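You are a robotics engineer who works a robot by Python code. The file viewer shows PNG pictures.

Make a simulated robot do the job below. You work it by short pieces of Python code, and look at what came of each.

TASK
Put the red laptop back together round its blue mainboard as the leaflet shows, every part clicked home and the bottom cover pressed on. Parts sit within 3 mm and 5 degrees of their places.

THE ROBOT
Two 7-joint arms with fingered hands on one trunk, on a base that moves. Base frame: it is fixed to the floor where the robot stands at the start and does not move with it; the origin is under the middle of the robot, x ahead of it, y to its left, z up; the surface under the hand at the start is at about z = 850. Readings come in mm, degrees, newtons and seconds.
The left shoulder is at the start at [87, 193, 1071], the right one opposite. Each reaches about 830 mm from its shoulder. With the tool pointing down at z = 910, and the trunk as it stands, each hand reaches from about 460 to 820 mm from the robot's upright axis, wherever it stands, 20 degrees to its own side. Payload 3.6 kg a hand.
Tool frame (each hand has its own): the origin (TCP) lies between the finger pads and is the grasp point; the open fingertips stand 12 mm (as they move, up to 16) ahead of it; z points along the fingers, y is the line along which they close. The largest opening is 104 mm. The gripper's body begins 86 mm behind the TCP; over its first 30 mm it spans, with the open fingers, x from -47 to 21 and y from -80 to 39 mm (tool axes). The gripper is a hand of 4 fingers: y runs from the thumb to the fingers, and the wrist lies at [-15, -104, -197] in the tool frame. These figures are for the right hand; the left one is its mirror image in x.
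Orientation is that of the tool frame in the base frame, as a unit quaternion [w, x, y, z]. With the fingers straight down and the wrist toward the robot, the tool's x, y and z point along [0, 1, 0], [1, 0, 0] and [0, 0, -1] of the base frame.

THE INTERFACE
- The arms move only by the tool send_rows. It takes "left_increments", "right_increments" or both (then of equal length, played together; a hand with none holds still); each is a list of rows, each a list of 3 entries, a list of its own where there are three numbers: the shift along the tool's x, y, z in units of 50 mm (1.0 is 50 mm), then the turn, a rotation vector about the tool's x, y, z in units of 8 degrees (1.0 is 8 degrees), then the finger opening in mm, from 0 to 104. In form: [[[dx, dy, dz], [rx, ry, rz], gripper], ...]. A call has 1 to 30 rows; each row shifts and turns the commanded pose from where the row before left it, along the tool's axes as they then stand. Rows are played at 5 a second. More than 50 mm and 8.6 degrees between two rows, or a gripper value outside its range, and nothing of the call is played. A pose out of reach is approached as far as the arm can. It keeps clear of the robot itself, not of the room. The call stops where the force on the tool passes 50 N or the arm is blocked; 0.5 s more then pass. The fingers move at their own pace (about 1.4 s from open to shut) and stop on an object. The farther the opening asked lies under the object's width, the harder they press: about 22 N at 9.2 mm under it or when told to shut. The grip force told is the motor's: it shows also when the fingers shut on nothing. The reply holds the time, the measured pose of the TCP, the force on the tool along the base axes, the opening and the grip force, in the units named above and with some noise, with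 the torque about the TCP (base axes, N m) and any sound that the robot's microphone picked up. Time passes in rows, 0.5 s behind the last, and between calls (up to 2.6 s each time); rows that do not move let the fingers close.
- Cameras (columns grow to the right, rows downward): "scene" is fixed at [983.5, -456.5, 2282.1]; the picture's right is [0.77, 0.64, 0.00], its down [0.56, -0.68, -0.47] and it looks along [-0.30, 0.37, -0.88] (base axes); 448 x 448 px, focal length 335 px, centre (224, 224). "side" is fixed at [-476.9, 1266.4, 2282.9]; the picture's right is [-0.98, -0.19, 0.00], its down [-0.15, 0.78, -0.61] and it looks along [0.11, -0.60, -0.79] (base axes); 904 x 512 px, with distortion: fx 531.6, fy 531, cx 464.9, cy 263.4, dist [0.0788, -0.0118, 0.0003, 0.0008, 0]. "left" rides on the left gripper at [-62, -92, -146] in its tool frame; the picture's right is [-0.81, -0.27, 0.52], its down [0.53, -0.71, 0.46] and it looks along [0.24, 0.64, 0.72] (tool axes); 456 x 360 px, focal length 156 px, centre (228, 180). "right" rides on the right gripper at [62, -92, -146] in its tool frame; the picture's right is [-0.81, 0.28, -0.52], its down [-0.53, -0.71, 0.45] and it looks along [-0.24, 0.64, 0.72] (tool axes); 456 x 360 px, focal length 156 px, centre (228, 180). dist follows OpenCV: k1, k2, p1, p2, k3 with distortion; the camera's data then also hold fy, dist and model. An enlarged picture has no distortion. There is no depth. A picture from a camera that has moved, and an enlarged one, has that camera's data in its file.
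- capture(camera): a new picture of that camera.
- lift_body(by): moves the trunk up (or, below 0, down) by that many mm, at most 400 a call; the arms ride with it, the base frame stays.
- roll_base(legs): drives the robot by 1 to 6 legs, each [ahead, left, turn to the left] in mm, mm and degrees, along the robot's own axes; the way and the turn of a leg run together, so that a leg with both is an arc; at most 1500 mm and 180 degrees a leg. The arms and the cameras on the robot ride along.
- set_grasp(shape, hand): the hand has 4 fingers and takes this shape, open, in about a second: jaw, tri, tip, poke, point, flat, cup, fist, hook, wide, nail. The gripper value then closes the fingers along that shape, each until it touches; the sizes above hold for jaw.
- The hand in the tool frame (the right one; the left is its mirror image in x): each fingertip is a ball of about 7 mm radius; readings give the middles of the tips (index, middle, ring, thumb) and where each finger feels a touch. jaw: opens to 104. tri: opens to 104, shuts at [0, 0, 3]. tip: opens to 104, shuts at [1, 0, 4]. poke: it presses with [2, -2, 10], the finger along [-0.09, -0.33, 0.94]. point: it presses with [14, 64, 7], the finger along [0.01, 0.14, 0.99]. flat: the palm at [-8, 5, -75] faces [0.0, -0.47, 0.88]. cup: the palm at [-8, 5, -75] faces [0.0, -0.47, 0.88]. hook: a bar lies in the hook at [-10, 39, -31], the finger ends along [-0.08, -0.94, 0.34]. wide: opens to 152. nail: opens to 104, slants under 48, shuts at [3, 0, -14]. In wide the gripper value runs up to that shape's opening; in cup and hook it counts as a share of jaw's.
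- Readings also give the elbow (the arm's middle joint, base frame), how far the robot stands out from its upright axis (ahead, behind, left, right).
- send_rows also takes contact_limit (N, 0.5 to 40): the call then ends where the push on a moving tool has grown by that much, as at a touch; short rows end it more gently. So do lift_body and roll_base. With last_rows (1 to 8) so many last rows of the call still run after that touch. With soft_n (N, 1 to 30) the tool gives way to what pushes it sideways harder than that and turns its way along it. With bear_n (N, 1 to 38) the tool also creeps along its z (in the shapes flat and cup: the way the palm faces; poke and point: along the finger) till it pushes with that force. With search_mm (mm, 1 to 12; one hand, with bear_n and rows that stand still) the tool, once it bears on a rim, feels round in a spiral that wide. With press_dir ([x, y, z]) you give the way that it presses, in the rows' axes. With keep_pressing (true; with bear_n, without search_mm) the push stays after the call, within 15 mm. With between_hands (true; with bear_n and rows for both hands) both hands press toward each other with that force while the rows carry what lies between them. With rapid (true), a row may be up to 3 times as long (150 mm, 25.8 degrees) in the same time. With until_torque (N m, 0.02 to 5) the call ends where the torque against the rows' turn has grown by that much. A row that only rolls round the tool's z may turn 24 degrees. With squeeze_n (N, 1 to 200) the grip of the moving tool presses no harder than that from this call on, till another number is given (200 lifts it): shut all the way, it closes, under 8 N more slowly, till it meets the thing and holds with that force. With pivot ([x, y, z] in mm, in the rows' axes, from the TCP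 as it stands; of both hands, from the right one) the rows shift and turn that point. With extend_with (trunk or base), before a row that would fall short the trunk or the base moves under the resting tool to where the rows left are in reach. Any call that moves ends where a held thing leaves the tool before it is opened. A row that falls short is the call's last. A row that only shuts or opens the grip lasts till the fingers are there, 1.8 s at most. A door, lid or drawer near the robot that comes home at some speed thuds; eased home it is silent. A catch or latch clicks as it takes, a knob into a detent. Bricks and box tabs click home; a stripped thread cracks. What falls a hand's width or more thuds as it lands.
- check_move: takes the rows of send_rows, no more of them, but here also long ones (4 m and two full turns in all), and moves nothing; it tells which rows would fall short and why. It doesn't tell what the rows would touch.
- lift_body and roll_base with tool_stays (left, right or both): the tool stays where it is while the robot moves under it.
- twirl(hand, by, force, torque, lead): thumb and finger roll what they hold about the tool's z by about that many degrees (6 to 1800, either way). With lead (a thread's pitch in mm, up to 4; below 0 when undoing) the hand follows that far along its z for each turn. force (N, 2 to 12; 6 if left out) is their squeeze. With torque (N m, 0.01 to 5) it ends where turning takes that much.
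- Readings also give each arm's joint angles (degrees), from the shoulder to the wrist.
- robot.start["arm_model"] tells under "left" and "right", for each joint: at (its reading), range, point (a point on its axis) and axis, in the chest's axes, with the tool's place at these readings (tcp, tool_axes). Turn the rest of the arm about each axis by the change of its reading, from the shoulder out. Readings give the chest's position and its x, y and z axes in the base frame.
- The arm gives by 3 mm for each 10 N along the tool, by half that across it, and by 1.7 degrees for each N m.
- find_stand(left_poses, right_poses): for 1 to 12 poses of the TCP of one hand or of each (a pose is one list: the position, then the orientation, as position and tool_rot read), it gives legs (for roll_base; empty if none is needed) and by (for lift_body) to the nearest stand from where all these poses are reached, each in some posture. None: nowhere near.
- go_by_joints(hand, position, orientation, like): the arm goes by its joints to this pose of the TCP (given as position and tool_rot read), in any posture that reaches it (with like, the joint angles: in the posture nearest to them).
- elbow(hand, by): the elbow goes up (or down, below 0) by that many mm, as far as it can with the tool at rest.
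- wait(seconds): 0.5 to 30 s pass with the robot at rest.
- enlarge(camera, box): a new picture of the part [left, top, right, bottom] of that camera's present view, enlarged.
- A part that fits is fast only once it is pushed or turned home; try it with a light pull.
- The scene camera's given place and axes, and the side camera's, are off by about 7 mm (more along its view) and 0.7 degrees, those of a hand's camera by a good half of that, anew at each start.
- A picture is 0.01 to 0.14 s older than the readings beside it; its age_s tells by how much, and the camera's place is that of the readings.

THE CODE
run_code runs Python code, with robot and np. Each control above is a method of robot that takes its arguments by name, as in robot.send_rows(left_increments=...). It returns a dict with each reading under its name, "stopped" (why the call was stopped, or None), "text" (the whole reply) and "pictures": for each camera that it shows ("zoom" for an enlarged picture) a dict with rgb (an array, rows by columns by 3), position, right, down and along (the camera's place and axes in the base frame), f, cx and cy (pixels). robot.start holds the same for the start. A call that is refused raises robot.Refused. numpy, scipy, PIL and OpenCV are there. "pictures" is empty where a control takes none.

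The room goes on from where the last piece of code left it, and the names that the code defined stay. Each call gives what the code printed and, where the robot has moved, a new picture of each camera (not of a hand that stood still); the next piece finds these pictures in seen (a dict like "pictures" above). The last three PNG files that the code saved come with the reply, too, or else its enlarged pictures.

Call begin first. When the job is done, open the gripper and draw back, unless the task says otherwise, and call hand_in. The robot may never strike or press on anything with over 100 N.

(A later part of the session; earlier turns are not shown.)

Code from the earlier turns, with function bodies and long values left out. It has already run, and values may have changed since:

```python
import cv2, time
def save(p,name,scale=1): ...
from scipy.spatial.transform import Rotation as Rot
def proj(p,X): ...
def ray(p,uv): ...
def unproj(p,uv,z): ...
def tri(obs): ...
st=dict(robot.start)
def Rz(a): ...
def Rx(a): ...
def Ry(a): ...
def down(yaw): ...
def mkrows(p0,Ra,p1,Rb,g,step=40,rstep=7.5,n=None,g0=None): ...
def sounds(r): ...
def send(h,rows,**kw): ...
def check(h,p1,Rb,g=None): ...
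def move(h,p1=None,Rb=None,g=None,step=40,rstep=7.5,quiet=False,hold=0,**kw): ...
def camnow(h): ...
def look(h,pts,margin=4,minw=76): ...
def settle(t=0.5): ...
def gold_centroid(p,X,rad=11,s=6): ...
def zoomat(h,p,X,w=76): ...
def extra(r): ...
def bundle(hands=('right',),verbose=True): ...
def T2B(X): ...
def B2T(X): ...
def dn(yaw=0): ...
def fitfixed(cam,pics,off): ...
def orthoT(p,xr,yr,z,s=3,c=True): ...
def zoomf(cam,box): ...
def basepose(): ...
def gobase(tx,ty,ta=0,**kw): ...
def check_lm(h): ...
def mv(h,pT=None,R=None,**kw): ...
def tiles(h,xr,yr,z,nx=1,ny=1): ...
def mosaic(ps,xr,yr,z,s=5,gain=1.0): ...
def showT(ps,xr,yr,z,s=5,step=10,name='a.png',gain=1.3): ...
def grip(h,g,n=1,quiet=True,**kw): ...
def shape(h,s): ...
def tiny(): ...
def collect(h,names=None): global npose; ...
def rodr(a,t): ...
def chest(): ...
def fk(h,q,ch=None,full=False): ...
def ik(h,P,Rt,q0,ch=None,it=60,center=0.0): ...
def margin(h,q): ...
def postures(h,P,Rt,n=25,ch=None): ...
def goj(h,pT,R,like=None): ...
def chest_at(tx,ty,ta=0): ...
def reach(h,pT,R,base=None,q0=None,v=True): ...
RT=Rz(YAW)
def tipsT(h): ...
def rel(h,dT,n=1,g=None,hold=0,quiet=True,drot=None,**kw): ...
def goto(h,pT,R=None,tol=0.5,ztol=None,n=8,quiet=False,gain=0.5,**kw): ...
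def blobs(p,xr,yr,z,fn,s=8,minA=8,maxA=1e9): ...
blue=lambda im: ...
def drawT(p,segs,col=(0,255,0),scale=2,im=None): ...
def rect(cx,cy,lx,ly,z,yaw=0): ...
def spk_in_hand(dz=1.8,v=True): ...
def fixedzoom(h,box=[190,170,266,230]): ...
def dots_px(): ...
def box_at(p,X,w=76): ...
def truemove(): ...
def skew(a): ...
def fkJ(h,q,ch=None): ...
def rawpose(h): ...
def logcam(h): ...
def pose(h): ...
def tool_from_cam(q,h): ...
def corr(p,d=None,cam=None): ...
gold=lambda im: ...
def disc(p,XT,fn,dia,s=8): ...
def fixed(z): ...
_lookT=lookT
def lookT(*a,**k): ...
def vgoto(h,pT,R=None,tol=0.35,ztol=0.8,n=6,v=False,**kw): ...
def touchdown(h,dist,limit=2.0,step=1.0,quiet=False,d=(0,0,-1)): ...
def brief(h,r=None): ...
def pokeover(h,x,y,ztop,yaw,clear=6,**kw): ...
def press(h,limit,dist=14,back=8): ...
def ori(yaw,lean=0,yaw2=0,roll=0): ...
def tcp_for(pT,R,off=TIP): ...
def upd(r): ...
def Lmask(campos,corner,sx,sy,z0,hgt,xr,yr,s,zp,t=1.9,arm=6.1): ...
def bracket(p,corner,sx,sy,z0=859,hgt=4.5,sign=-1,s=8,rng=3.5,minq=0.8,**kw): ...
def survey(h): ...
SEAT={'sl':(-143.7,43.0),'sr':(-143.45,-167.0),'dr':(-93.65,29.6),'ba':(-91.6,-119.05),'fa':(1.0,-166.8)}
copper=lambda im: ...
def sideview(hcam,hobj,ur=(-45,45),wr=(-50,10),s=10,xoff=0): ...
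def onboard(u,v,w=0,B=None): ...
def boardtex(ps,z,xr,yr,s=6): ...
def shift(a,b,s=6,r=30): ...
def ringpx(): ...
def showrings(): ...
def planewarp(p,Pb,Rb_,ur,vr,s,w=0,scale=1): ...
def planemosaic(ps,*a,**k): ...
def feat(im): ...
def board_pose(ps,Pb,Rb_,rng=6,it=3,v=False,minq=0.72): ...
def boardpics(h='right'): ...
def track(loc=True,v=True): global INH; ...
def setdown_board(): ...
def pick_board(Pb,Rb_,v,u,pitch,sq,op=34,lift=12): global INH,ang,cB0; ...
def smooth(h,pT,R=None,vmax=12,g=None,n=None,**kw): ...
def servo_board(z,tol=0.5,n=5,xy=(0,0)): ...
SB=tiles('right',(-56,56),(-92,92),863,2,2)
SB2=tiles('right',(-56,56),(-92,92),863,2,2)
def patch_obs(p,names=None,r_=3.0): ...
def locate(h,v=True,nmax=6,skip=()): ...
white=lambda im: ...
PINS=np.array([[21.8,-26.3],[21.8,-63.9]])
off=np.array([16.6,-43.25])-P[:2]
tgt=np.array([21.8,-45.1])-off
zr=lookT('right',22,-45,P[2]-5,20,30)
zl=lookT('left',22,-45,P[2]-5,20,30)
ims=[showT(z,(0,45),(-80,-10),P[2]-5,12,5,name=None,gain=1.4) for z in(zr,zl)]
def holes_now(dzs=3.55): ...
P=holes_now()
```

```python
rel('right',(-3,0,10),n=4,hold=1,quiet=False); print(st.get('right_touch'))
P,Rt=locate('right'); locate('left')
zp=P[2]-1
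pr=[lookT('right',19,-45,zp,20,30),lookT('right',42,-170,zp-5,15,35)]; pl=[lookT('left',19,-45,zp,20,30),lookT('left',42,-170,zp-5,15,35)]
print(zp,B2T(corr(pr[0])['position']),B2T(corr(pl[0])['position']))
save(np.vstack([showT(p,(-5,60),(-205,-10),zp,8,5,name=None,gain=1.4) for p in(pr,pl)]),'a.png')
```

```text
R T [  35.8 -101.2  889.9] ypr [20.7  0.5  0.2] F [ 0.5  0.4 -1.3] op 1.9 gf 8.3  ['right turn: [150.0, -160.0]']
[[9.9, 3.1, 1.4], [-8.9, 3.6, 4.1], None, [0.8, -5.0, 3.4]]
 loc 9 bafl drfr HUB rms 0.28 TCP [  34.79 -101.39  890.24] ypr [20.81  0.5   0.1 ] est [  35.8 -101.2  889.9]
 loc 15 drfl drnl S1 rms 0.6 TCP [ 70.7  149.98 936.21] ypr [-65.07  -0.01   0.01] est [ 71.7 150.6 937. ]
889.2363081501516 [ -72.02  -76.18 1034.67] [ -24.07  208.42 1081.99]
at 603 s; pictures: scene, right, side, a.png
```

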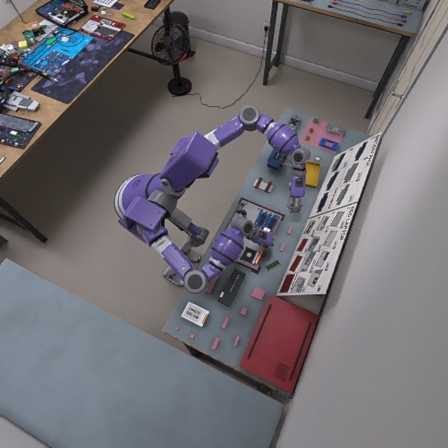

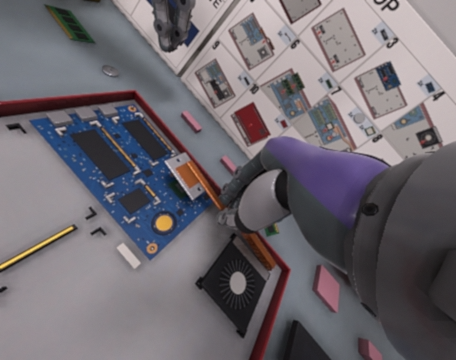

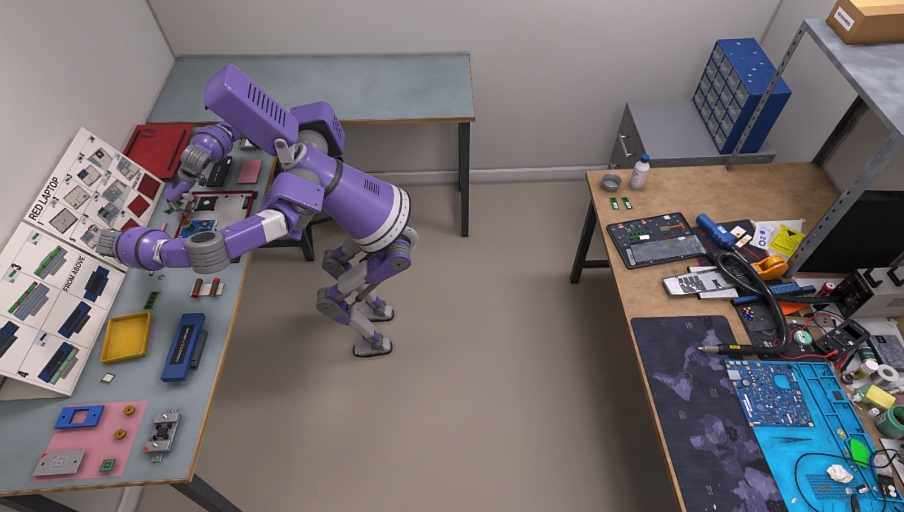

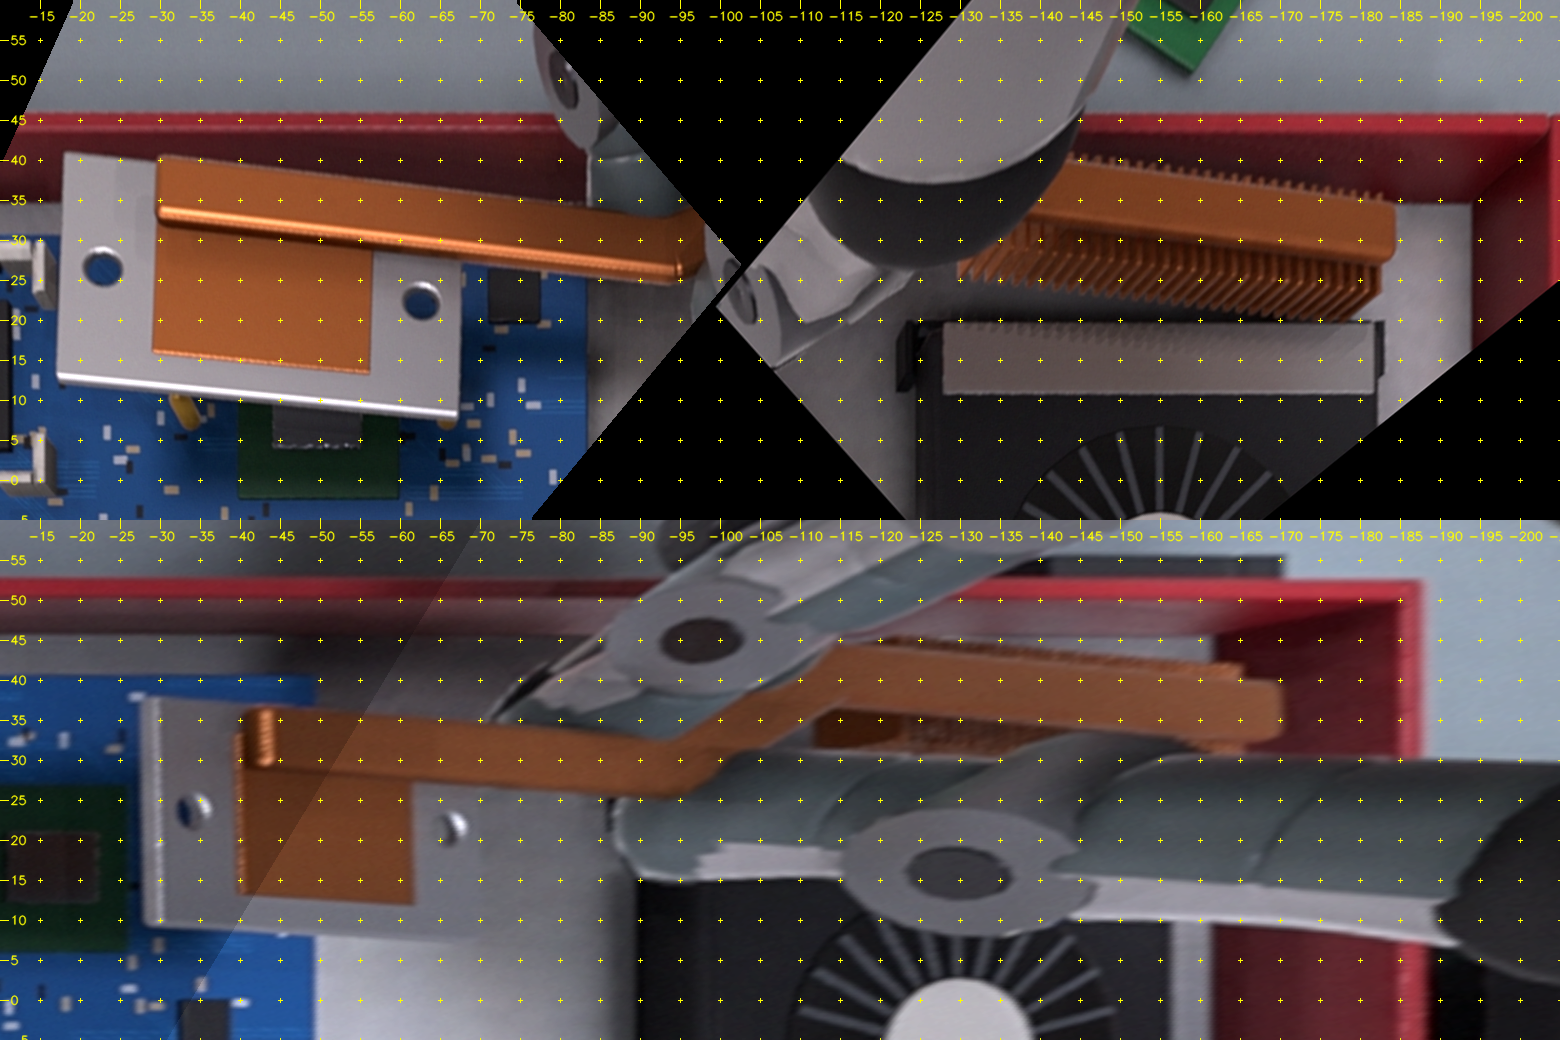

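```python
import inspect
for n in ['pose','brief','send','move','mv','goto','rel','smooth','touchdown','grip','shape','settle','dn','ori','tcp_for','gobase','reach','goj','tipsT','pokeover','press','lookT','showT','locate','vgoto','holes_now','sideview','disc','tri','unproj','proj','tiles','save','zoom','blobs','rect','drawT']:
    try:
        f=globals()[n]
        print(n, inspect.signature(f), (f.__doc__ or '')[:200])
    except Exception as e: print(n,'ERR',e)
print(pose('right'), pose('left'))
print(SEAT)
```

```text
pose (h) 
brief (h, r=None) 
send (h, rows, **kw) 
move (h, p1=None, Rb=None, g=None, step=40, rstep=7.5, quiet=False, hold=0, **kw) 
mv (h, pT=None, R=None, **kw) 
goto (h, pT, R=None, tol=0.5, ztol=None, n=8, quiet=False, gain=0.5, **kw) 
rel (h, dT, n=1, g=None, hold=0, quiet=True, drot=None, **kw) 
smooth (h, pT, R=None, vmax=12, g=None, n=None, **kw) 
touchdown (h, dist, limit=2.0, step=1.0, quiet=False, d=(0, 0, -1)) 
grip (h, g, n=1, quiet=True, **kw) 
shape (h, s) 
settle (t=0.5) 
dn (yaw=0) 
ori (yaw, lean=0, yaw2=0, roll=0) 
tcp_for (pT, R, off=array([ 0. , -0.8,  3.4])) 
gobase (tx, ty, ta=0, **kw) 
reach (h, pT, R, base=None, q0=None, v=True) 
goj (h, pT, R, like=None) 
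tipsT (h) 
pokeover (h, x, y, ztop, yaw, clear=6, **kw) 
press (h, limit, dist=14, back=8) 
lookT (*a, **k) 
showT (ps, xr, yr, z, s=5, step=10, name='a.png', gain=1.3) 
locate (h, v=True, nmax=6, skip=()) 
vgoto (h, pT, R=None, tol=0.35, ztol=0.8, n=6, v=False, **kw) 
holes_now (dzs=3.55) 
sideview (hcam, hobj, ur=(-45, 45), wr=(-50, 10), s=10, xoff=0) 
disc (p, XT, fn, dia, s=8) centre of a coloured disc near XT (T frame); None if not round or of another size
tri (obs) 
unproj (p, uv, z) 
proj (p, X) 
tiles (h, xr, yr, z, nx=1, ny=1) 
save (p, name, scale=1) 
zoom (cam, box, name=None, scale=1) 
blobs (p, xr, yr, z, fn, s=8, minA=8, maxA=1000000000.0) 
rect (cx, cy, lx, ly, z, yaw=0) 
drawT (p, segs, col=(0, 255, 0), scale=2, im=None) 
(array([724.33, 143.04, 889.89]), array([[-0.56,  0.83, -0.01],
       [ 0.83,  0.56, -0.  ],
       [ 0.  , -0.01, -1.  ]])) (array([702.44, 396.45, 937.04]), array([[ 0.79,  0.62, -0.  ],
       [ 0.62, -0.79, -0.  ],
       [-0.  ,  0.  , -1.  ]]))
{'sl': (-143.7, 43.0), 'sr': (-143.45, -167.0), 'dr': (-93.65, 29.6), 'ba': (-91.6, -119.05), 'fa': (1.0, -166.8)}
at 603 s; pictures: none, as the robot has not moved
```

```python
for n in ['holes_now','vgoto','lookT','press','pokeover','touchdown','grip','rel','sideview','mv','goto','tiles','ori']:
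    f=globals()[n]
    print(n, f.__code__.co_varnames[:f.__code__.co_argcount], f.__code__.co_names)
pr=robot.capture(camera='right')['pictures']['right']
pl=robot.capture(camera='left')['pictures']['left']
save(pr,'r.png',2); save(pl,'l.png',2)
print(tipsT('right'))
```

```text
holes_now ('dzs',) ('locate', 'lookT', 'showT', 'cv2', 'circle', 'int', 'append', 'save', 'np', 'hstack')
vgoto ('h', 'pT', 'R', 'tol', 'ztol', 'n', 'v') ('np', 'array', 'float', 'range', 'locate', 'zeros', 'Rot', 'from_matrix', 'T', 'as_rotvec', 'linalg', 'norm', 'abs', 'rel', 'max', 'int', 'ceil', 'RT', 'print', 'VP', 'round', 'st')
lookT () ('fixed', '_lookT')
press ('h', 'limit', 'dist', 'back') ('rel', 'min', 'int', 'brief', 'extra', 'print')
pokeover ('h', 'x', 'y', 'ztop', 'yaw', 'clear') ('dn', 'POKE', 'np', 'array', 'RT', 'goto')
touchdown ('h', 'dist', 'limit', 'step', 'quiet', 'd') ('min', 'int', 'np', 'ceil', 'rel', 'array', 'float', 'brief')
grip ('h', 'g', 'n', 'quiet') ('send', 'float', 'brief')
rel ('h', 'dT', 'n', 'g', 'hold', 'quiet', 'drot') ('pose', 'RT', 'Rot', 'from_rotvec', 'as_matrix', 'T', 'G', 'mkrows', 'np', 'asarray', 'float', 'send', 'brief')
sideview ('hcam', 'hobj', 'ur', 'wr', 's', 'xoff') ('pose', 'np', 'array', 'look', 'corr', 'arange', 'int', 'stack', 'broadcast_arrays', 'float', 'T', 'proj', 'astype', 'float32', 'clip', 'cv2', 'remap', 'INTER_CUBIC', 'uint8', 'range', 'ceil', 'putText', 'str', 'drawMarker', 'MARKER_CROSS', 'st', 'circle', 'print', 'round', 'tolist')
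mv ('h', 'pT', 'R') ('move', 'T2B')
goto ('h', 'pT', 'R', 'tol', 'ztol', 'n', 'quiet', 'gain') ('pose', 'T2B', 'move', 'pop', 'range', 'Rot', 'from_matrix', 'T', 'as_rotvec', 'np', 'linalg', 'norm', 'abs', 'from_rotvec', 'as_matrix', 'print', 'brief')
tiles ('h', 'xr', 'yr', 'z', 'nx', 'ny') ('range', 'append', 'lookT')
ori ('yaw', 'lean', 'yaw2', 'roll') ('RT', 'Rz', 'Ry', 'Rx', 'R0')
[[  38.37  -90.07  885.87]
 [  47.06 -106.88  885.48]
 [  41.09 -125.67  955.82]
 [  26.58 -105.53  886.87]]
at 603 s; pictures: r.png, l.png
```

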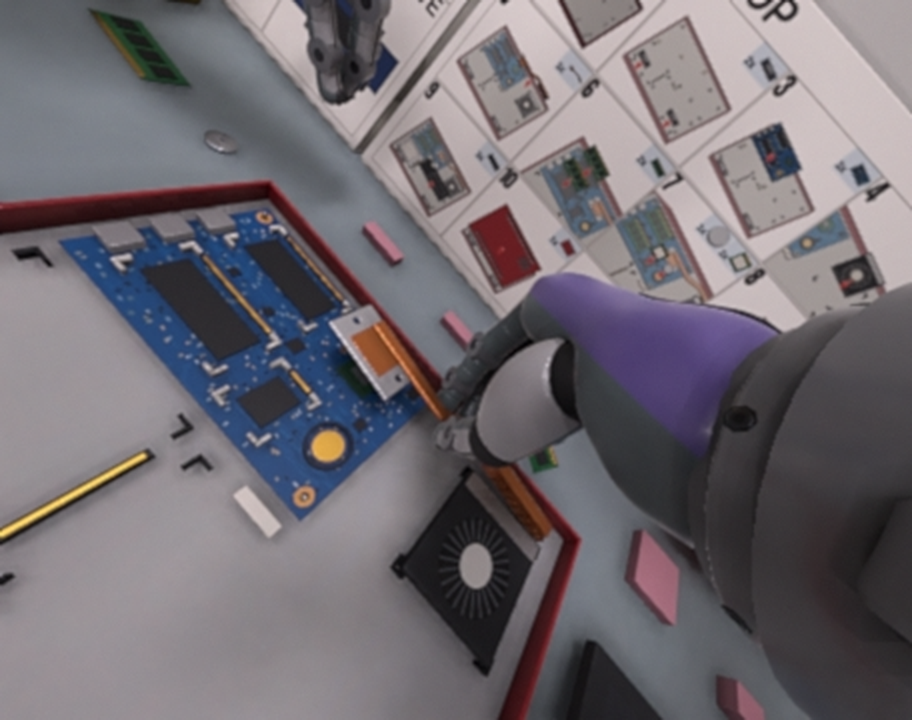

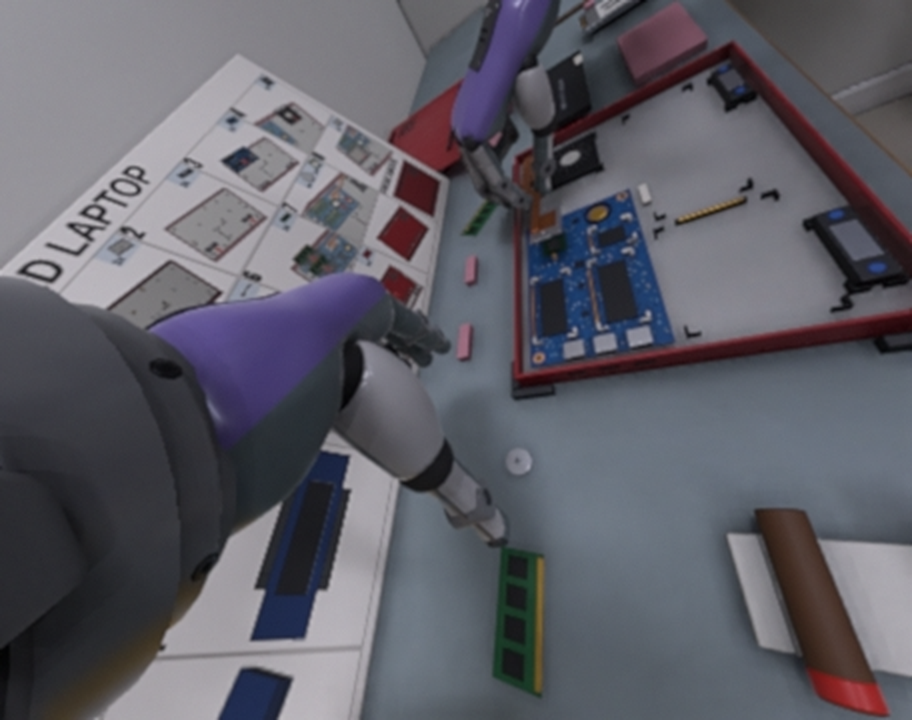

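```python
h='right'
p,R=pose(h)
print(B2T(p), RT)
def rotT(R,axis,deg):
    a=np.array(axis,float); a/=np.linalg.norm(a)
    return RT@Rot.from_rotvec(np.radians(deg)*a).as_matrix()@RT.T@R
rel(h,(0,0,14),n=4)
p,R=pose(h)
R1=rotT(R,(np.cos(np.radians(20.8)),np.sin(np.radians(20.8)),0),-8.3)
R1=rotT(R1,(0,0,1),2.0)
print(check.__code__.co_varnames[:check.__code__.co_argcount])
mv(h,B2T(p),R1,rstep=1.5,step=5)
settle(0.5)
print(tipsT(h))
a=lookT('right',30,-100,900,50,110)
b=lookT('left',30,-100,900,50,110)
print(type(a))
save(a,'r.png',2); save(b,'l.png',2)
print(a['rgb'].shape,b['rgb'].shape)
```

```text
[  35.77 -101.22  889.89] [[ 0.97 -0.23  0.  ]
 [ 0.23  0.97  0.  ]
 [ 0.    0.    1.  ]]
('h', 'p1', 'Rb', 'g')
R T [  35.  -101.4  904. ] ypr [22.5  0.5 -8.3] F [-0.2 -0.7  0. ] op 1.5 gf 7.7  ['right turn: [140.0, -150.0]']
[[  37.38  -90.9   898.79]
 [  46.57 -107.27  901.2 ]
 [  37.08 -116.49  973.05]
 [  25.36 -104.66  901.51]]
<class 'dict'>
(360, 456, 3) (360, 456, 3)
at 607 s; pictures: scene, right, side, r.png, l.png
```

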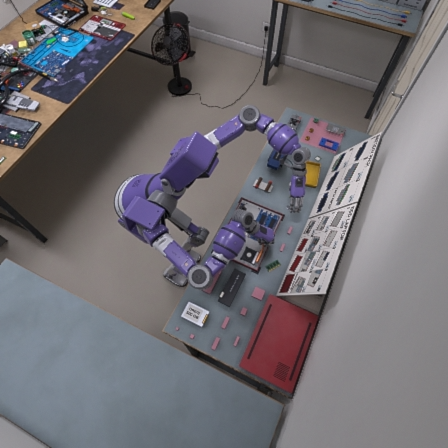

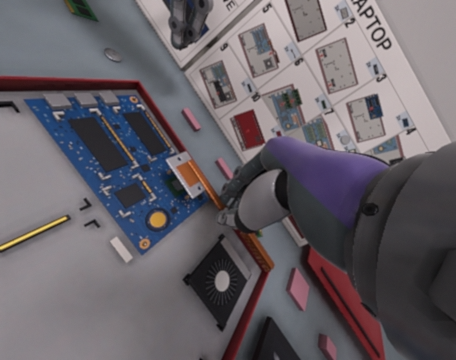

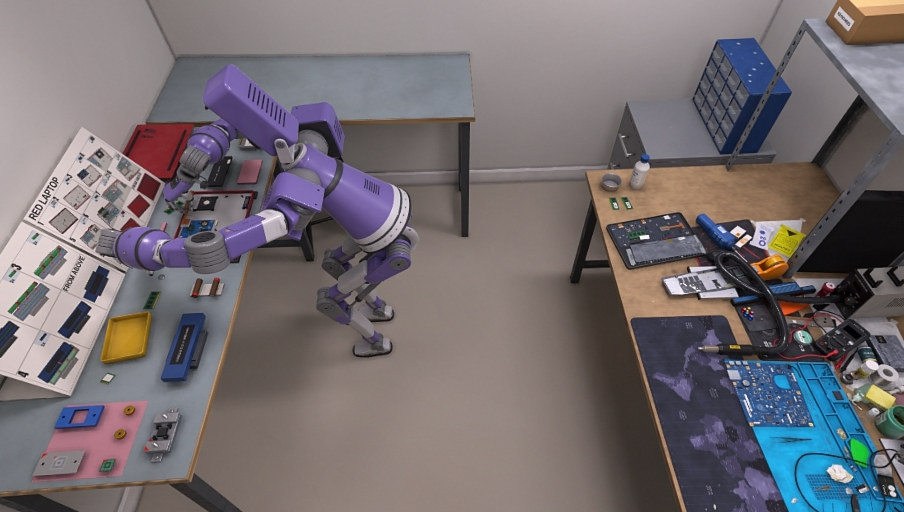

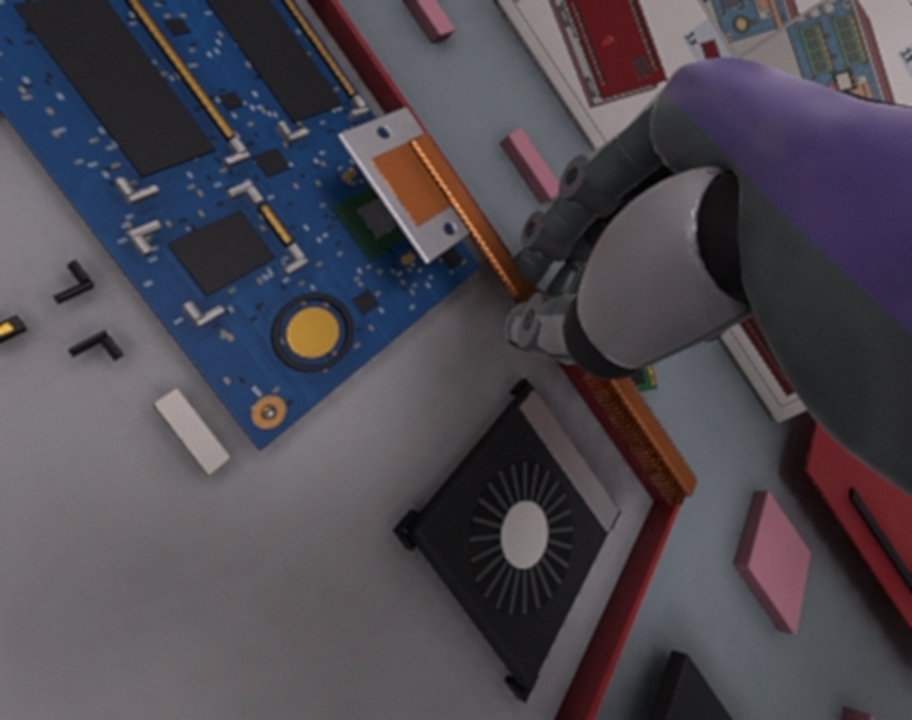

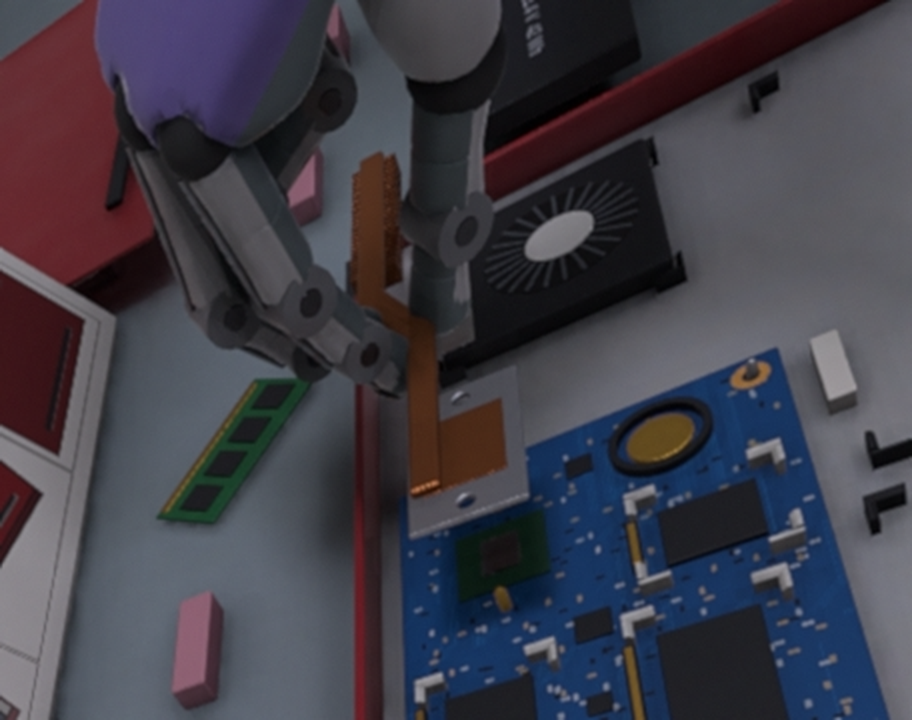

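```python
import dis
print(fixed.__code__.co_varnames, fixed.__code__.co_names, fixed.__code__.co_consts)
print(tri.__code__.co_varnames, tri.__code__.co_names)
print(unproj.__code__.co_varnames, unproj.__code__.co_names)
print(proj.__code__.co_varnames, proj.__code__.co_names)
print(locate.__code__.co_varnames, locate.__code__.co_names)
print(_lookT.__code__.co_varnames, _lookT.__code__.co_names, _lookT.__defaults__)
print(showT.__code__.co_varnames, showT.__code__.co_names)
print(locate('right')[0], locate('left')[0])
a=lookT('right',30,-100,900,50,110)
b=lookT('left',30,-100,900,50,110)
pts={'h1':((383,132),(465,499)),'h2':((449,228),(460,397)),'c-+':((339,135),(528,496)),'c++':((405,108),(410,534)),'c--':((426,262),(516,367)),'end':((688,483),(373,155))}
for k,(u,v) in pts.items():
    r=tri([(a,np.array(u)/2),(b,np.array(v)/2)])
    print(k,r)
save(a,'r.png',2); save(b,'l.png',2)
```

```text
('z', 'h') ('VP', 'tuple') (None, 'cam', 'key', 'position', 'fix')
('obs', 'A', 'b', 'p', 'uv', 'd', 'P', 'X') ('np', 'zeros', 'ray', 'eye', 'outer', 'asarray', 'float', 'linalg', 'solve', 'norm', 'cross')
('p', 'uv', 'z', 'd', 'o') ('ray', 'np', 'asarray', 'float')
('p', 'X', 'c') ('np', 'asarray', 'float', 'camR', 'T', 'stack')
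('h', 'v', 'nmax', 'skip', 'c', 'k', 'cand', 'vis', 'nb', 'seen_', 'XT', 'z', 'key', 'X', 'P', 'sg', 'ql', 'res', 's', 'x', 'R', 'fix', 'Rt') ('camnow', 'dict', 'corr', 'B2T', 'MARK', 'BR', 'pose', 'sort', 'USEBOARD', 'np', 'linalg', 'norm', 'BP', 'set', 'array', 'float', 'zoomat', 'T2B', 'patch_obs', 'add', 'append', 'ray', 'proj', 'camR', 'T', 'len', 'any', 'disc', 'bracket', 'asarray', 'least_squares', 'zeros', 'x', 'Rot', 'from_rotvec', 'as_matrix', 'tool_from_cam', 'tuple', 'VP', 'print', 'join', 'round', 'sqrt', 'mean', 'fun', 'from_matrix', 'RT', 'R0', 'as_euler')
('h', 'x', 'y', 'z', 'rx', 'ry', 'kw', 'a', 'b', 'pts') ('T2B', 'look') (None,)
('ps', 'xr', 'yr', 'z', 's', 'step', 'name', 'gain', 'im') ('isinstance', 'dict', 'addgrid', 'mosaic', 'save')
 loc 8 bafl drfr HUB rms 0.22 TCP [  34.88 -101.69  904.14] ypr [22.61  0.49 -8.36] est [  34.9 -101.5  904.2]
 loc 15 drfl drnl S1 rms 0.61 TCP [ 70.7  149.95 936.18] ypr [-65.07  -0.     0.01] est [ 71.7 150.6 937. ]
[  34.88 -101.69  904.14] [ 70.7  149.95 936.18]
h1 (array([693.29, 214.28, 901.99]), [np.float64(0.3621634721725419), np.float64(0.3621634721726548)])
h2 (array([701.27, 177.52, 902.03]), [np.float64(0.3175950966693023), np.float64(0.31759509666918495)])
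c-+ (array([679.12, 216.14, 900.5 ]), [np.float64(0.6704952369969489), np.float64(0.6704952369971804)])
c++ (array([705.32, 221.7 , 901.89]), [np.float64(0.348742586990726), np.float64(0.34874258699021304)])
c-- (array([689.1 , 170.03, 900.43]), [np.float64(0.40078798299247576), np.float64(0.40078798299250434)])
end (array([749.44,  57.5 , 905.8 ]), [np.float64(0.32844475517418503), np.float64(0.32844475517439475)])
at 607 s; pictures: r.png, l.png
```

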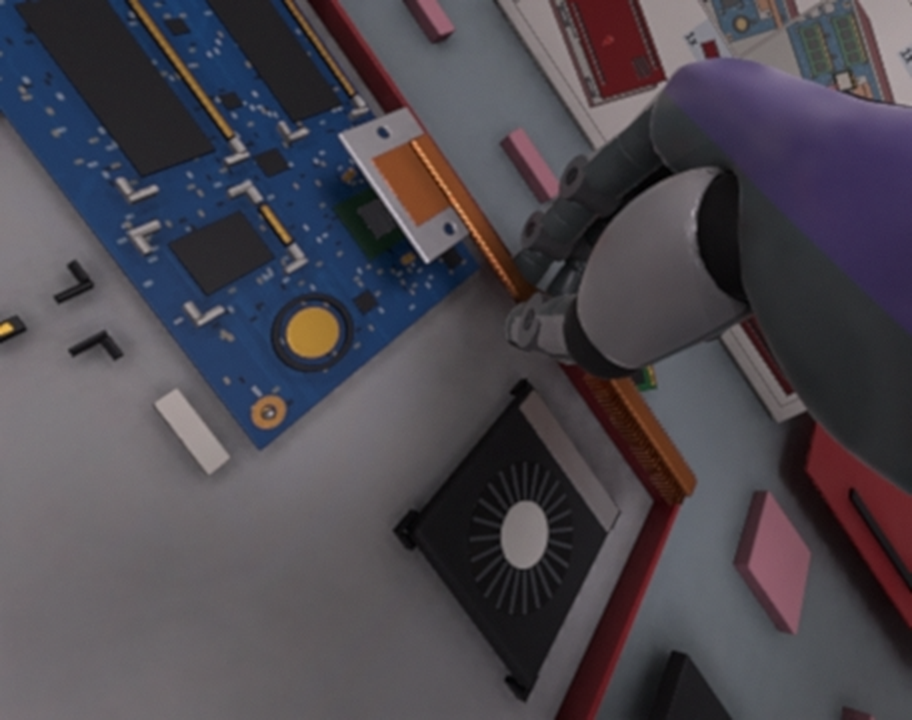

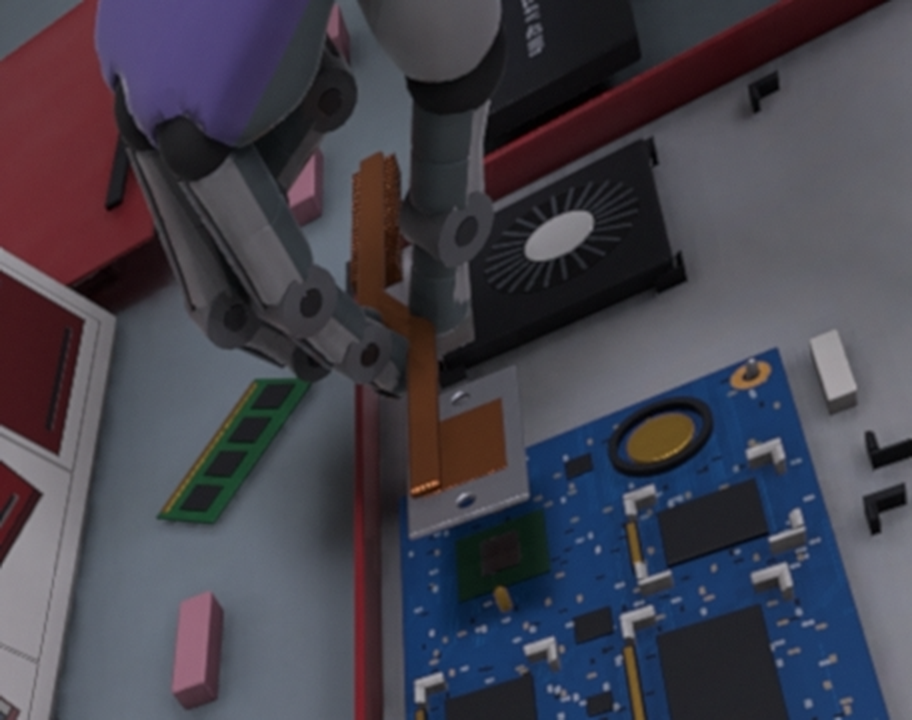

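```python
PT={k:B2T(tri([(a,np.array(u)/2),(b,np.array(v)/2)])[0]) for k,(u,v) in pts.items()}
for k in PT: print(k,PT[k])
tcp,Rl=locate('right')
print(tcp,Rl, tipsT('right'))
yawp=np.degrees(np.arctan2(PT['h1'][0]-PT['h2'][0],PT['h1'][1]-PT['h2'][1]))
print('pipe yaw by holes',-yawp)
d=PT['end']-PT['h1']; print('end dir',d, np.degrees(np.arctan2(d[0],-d[1])), 'nominal', np.degrees(np.arctan2(22.9,162)))
im1=showT([a],(-10,70),(-210,-10),905.5,s=6,step=10,name='a.png')
im2=showT([b],(-10,70),(-210,-10),905.5,s=6,step=10,name='b.png')
```

```text
h1 [ 21.62 -24.8  901.99]
h2 [ 21.09 -62.42 902.03]
c-+ [  8.24 -19.79 900.5 ]
c++ [ 35.02 -20.29 901.89]
c-- [  7.55 -66.97 900.43]
end [  40.92 -190.22  905.8 ]
 loc 8 bafl drfr HUB rms 0.21 TCP [  34.88 -101.69  904.15] ypr [22.61  0.49 -8.36] est [  34.9 -101.5  904.2]
[  34.88 -101.69  904.15] [[-0.58  0.81  0.08]
 [ 0.8   0.58 -0.12]
 [-0.15 -0.01 -0.99]] [[  37.38  -90.9   898.79]
 [  46.57 -107.27  901.2 ]
 [  37.08 -116.49  973.05]
 [  25.36 -104.66  901.51]]
pipe yaw by holes -0.8055259096908175
end dir [  19.3  -165.42    3.81] 6.654166432396223 nominal 8.045909463615638
at 607 s; pictures: a.png, b.png
```

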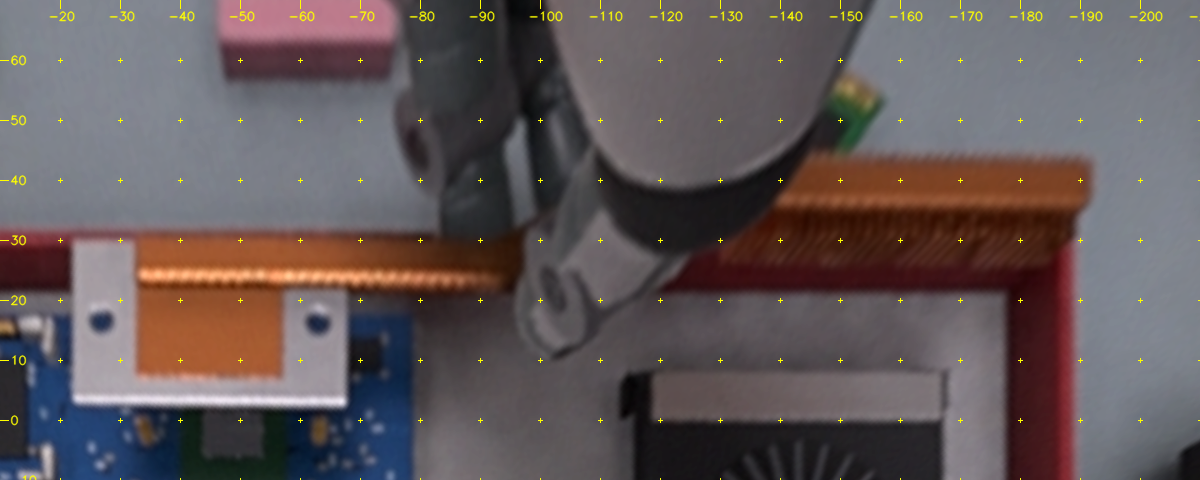

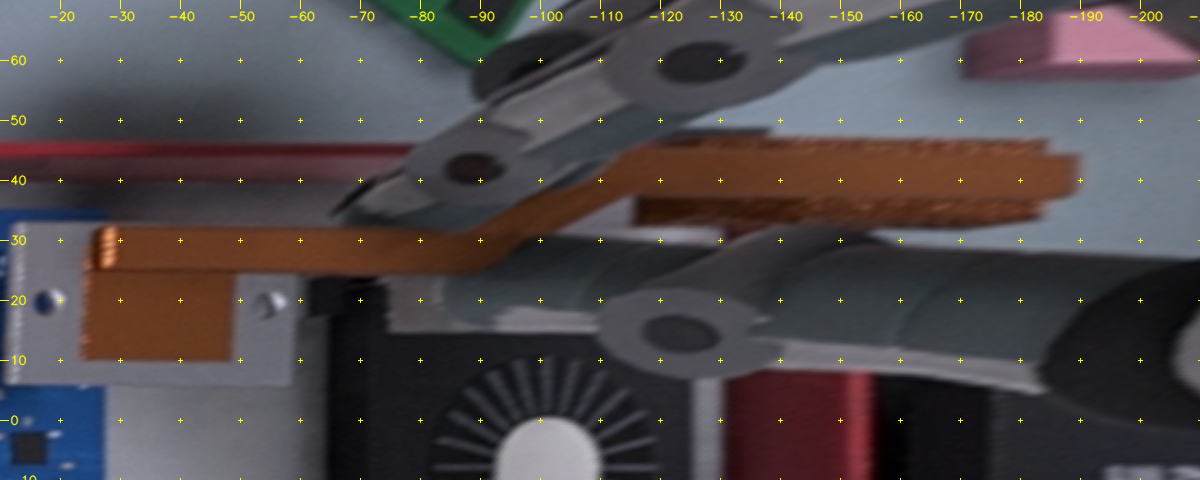

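```python
print(B2T(a['position']),B2T(b['position']), a.keys())
for k,(u,v) in pts.items():
    print(k,B2T(unproj(a,np.array(u)/2,905.5)),B2T(unproj(b,np.array(v)/2,905.5)))
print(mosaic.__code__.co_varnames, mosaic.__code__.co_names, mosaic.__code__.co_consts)
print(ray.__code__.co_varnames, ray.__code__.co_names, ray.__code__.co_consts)
print(a['f'],a['cx'],a['cy'],b['f'],b['cx'],b['cy'])
im1=showT([a],(0,45),(-75,-10),902,s=12,step=5,name='a.png')
im2=showT([b],(0,45),(-75,-10),902,s=12,step=5,name='b.png')
```

```text
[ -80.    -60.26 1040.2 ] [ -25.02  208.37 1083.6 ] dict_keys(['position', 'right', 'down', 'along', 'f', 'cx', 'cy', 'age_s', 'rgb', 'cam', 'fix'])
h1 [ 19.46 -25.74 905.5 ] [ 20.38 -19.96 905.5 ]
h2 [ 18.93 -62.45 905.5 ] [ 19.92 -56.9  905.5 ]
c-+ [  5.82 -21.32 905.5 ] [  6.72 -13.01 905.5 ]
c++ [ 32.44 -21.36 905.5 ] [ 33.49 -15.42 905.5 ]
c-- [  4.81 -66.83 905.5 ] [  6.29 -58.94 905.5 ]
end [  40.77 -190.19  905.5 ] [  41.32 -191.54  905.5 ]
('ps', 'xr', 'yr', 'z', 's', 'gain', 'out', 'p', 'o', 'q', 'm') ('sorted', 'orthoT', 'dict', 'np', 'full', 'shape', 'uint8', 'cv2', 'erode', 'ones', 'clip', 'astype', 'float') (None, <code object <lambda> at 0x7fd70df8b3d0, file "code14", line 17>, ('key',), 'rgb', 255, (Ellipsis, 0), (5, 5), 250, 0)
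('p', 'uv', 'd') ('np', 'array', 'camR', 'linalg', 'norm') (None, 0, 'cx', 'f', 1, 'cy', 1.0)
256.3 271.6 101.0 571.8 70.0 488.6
at 607 s; pictures: a.png, b.png
```

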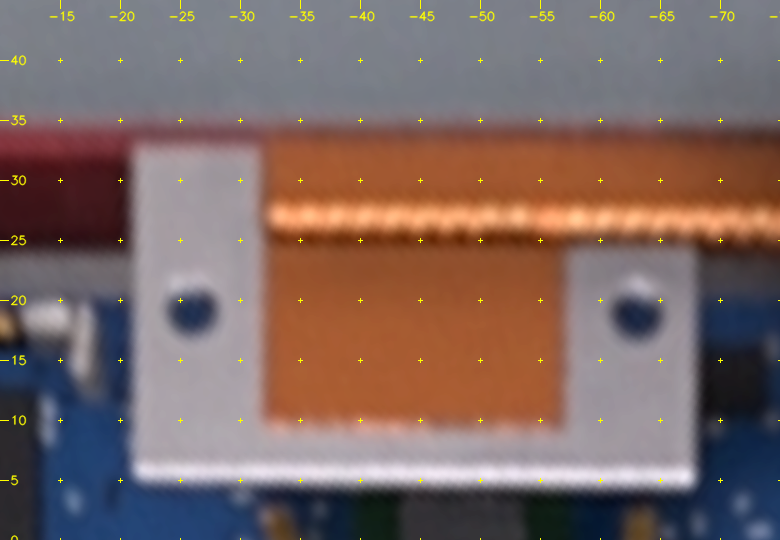

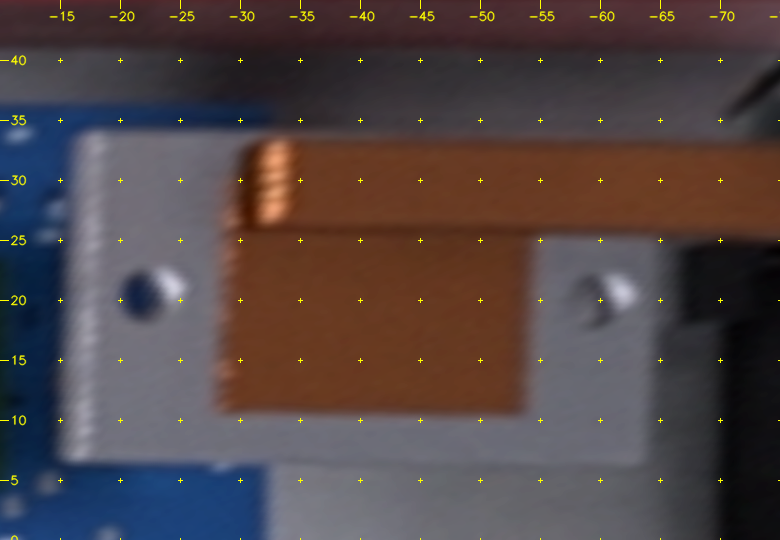

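```python
ca,cb=corr(a),corr(b)
print(B2T(ca['position']),B2T(cb['position']))
PT={}
for k,(u,v) in pts.items():
    X,e=tri([(ca,np.array(u)/2),(cb,np.array(v)/2)]); PT[k]=B2T(X); print(k,PT[k],np.round(e,2))
def triT(items):
    "items: (pic,(x,y),zplane) read off showT pictures"
    obs=[]
    for p_,xy,z in items:
        c=corr(p_); obs.append((c,proj(c,T2B([xy[0],xy[1],z]))))
    X,e=tri(obs); return B2T(X),np.round(e,2)
print(triT([(a,(19.7,-25.9),902),(b,(20.6,-22.8),902)]))
print(triT([(a,(19.3,-63.0),902),(b,(20.1,-60.3),902)]))
print(triT([(a,(9.8,-32.1),902),(b,(10.7,-28.6),902)]))
print(triT([(a,(9.6,-57.1),902),(b,(10.5,-53.6),902)]))
print(triT([(a,(33,-21),902),(b,(34,-17.8),902)]))
print(triT([(a,(6.2,-21.1),902),(b,(6.7,-17.2),902)]))
print(triT([(a,(5.8,-68),902),(b,(6.4,-63.7),902)]))
```

```text
[ -80.62  -61.   1037.96] [ -24.05  208.39 1081.97]
h1 [ 20.82 -25.32 900.11] [0.27 0.27]
h2 [ 20.26 -62.83 900.38] [0.19 0.19]
c-+ [  7.44 -20.4  898.59] [0.05 0.05]
c++ [ 34.2  -20.73 899.99] [0.33 0.33]
c-- [  6.73 -67.44 898.83] [0.05 0.05]
end [  39.66 -188.96  905.24] [0.56 0.56]
(array([ 21.12, -25.38, 900.01]), array([0.03, 0.03]))
(array([ 20.57, -63.02, 900.21]), array([0.04, 0.04]))
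(array([ 11.2 , -31.61, 899.76]), array([0.07, 0.07]))
(array([ 11.02, -57.01, 899.72]), array([0.09, 0.09]))
(array([ 34.68, -20.4 , 899.95]), array([0.02, 0.02]))
(array([  7.37, -20.38, 899.66]), array([0.29, 0.29]))
(array([  7.13, -68.05, 899.34]), array([0.31, 0.31]))
at 607 s; pictures: none, as the robot has not moved
```

```python
def Rxyz(x,y,z): return Rot.from_euler('xyz',[x,y,z],degrees=True).as_matrix()
RP0=Rxyz(-0.5,-1.0,-1.1); OP0=np.array([20.85,-44.2,900.0])
tcp0,Rl0=locate('right',v=False)
RlT=RT.T@Rl0
HP_t=RP0.T@(tcp0-OP0); HP_R=RP0.T@RlT   # hand in pipe frame
def hand_for_pipe(O,RP): return O+RP@HP_t, RT@RP@HP_R
th=11.5
RP=Rxyz(-th,0,0)
h1=RP@np.array([0,18.8,-0.75])
O=np.array([22.0-h1[0],-26.45-h1[1],869.2])
tp,Rp=hand_for_pipe(O,RP); print(O,tp)
for k,X in zip('imrt',tipsT('right')):
    print(k,O+RP@RP0.T@(X-OP0))
print(reach('right',tp,Rp))
mv('right',tp+[0,0,20],Rp,rstep=1.5,step=4)
mv('right',tp+[0,0,10],Rp,step=3)
vgoto('right',tp+[0,0,10],Rp,v=True)
locate('left',v=False)
a=lookT('right',22,-45,878,22,35); b=lookT('left',22,-45,878,22,35)
zc=879.2
im1=showT([a],(0,45),(-75,-10),zc,s=12,step=5,name='a.png')
im2=showT([b],(0,45),(-75,-10),zc,s=12,step=5,name='b.png')
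for nm,pp in (('r',a),('l',b)):
    c=corr(pp)
    for yy in (18.8,-18.8):
        X=O+[0,0,10]+RP@np.array([0,yy,0])
        print(nm,X,B2T(unproj(c,proj(c,T2B(X)),zc)))
```

```text
[ 22.   -44.72 869.2 ] [  37.2  -100.13  883.94]
i [ 39.4  -90.53 876.57]
m [  48.95 -106.    881.85]
r [  40.88 -101.49  954.32]
t [  27.69 -103.71  882.1 ]
r [  37.2  -100.13  883.94] [131.  18. -95. 105.  60. -86.  59.] err 0.0 marg 29 elbow [-107. -375. 1103.]
(array([131.17,  18.12, -94.57, 105.05,  60.24, -85.92,  58.94]), np.float64(4.702978222063663e-13))
R T [  36.7 -101.8  904.5] ypr [ 23.2   5.9 -18. ] F [0.5 0.1 0.7] op 0.1 gf 5.9  ['right turn: [110.0, -130.0]']
R T [ 37.1 -99.5 892. ] ypr [ 23.3   5.9 -17.9] F [0.1 0.7 0.3] op 0.0 gf 5.4  ['right turn: [100.0, -130.0]']
 loc 5 bafl drfr HUB rms 0.29 TCP [ 37.43 -99.23 892.62] ypr [ 23.39   5.9  -17.95] est [ 37.1 -99.5 892. ]
 loc 5 bafl drfr HUB rms 0.3 TCP [  37.78 -100.33  893.61] ypr [ 22.82   5.89 -18.43] est [  37.8 -100.9  893.9]
 loc 5 bafl drfr HUB rms 0.32 TCP [ 37.44 -99.23 893.41] ypr [ 22.87   5.36 -17.87] est [ 37.5 -99.6 893. ]
 loc 5 bafl drfr HUB rms 0.32 TCP [  37.38 -100.91  894.64] ypr [ 23.34   5.85 -17.9 ] est [  37.3 -101.6  894.2]
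 loc 5 bafl drfr HUB rms 0.32 TCP [ 38.   -99.66 894.59] ypr [ 23.33   5.89 -17.88] est [  38.1 -100.3  894.6]
 loc 5 bafl drfr HUB rms 0.31 TCP [  37.15 -100.38  894.43] ypr [ 23.28   5.77 -18.43] est [  36.6 -100.4  894.4]
 vgoto it 5 marks 8 TCP [  37.15 -100.38  894.43] err [ 0.05  0.25 -0.5 ] rot [ 0.33  0.16 -0.23] F [-0.3, 0.0, 0.3]
r [ 22.   -26.3  875.45] [ 19.42 -26.56 879.2 ]
r [ 22.   -63.15 882.95] [ 24.72 -63.88 879.2 ]
l [ 22.   -26.3  875.45] [ 21.16 -22.04 879.2 ]
l [ 22.   -63.15 882.95] [ 22.87 -68.26 879.2 ]
at 612 s; pictures: scene, right, side, a.png, b.png
```

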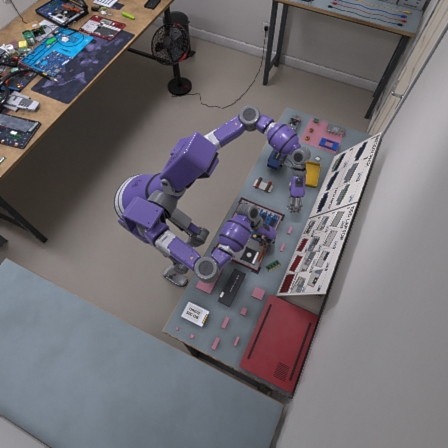

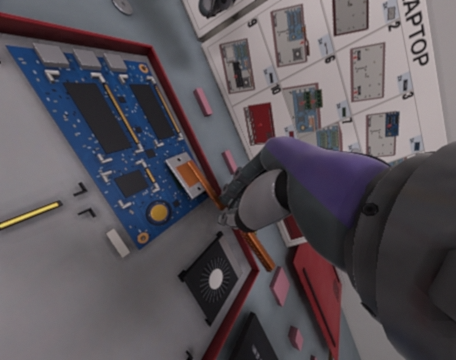

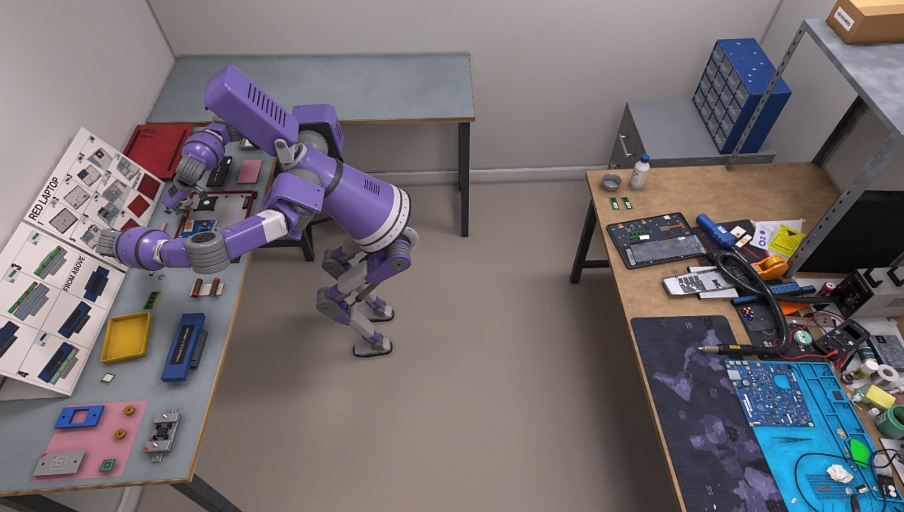

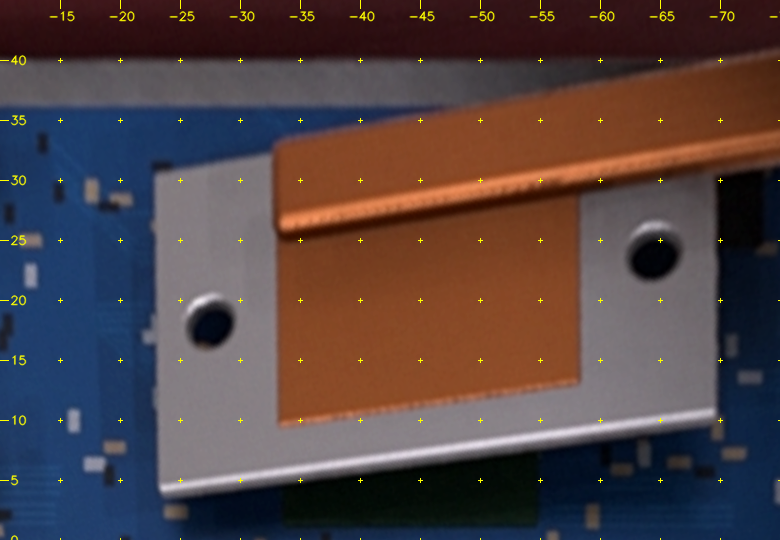

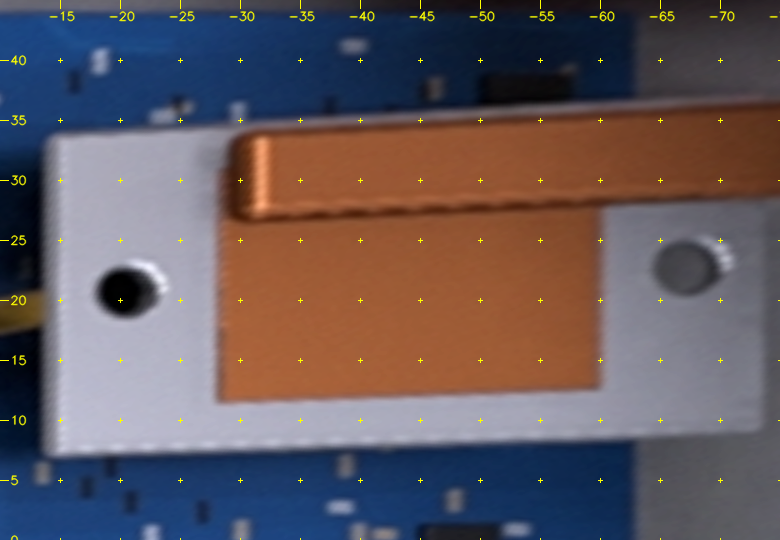

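```python
print(triT([(a,(18.3,-27.5),zc),(b,(21.0,-20.9),zc)]))
print(triT([(a,(24.1,-64.5),zc),(b,(22.9,-67.9),zc)]))
print(triT([(a,(9.7,-33.1),zc),(b,(11.5,-28.3),zc)]))
print(triT([(a,(13.1,-58.3),zc),(b,(12.7,-60.1),zc)]))
print(triT([(a,(30.8,-22.9),zc),(b,(33.8,-14.8),zc)]))
print(triT([(a,(4.7,-23.3),zc),(b,(7.4,-14.7),zc)]))
a2=lookT('right',45,-170,897,25,35); b2=lookT('left',45,-170,897,25,35)
im1=showT([a2],(20,70),(-205,-130),901,s=10,step=5,name='a.png')
im2=showT([b2],(20,70),(-205,-130),901,s=10,step=5,name='b.png')
```

```text
(array([ 22.18, -27.16, 873.61]), array([0.07, 0.07]))
(array([ 22.17, -63.98, 882.01]), array([0.09, 0.09]))
(array([ 12.2 , -33.  , 875.17]), array([0., 0.]))
(array([ 12.34, -58.13, 880.59]), array([0.12, 0.12]))
(array([ 35.8 , -22.23, 872.54]), array([0.11, 0.11]))
(array([  8.64, -22.6 , 872.14]), array([0.16, 0.16]))
at 612 s; pictures: a.png, b.png
```

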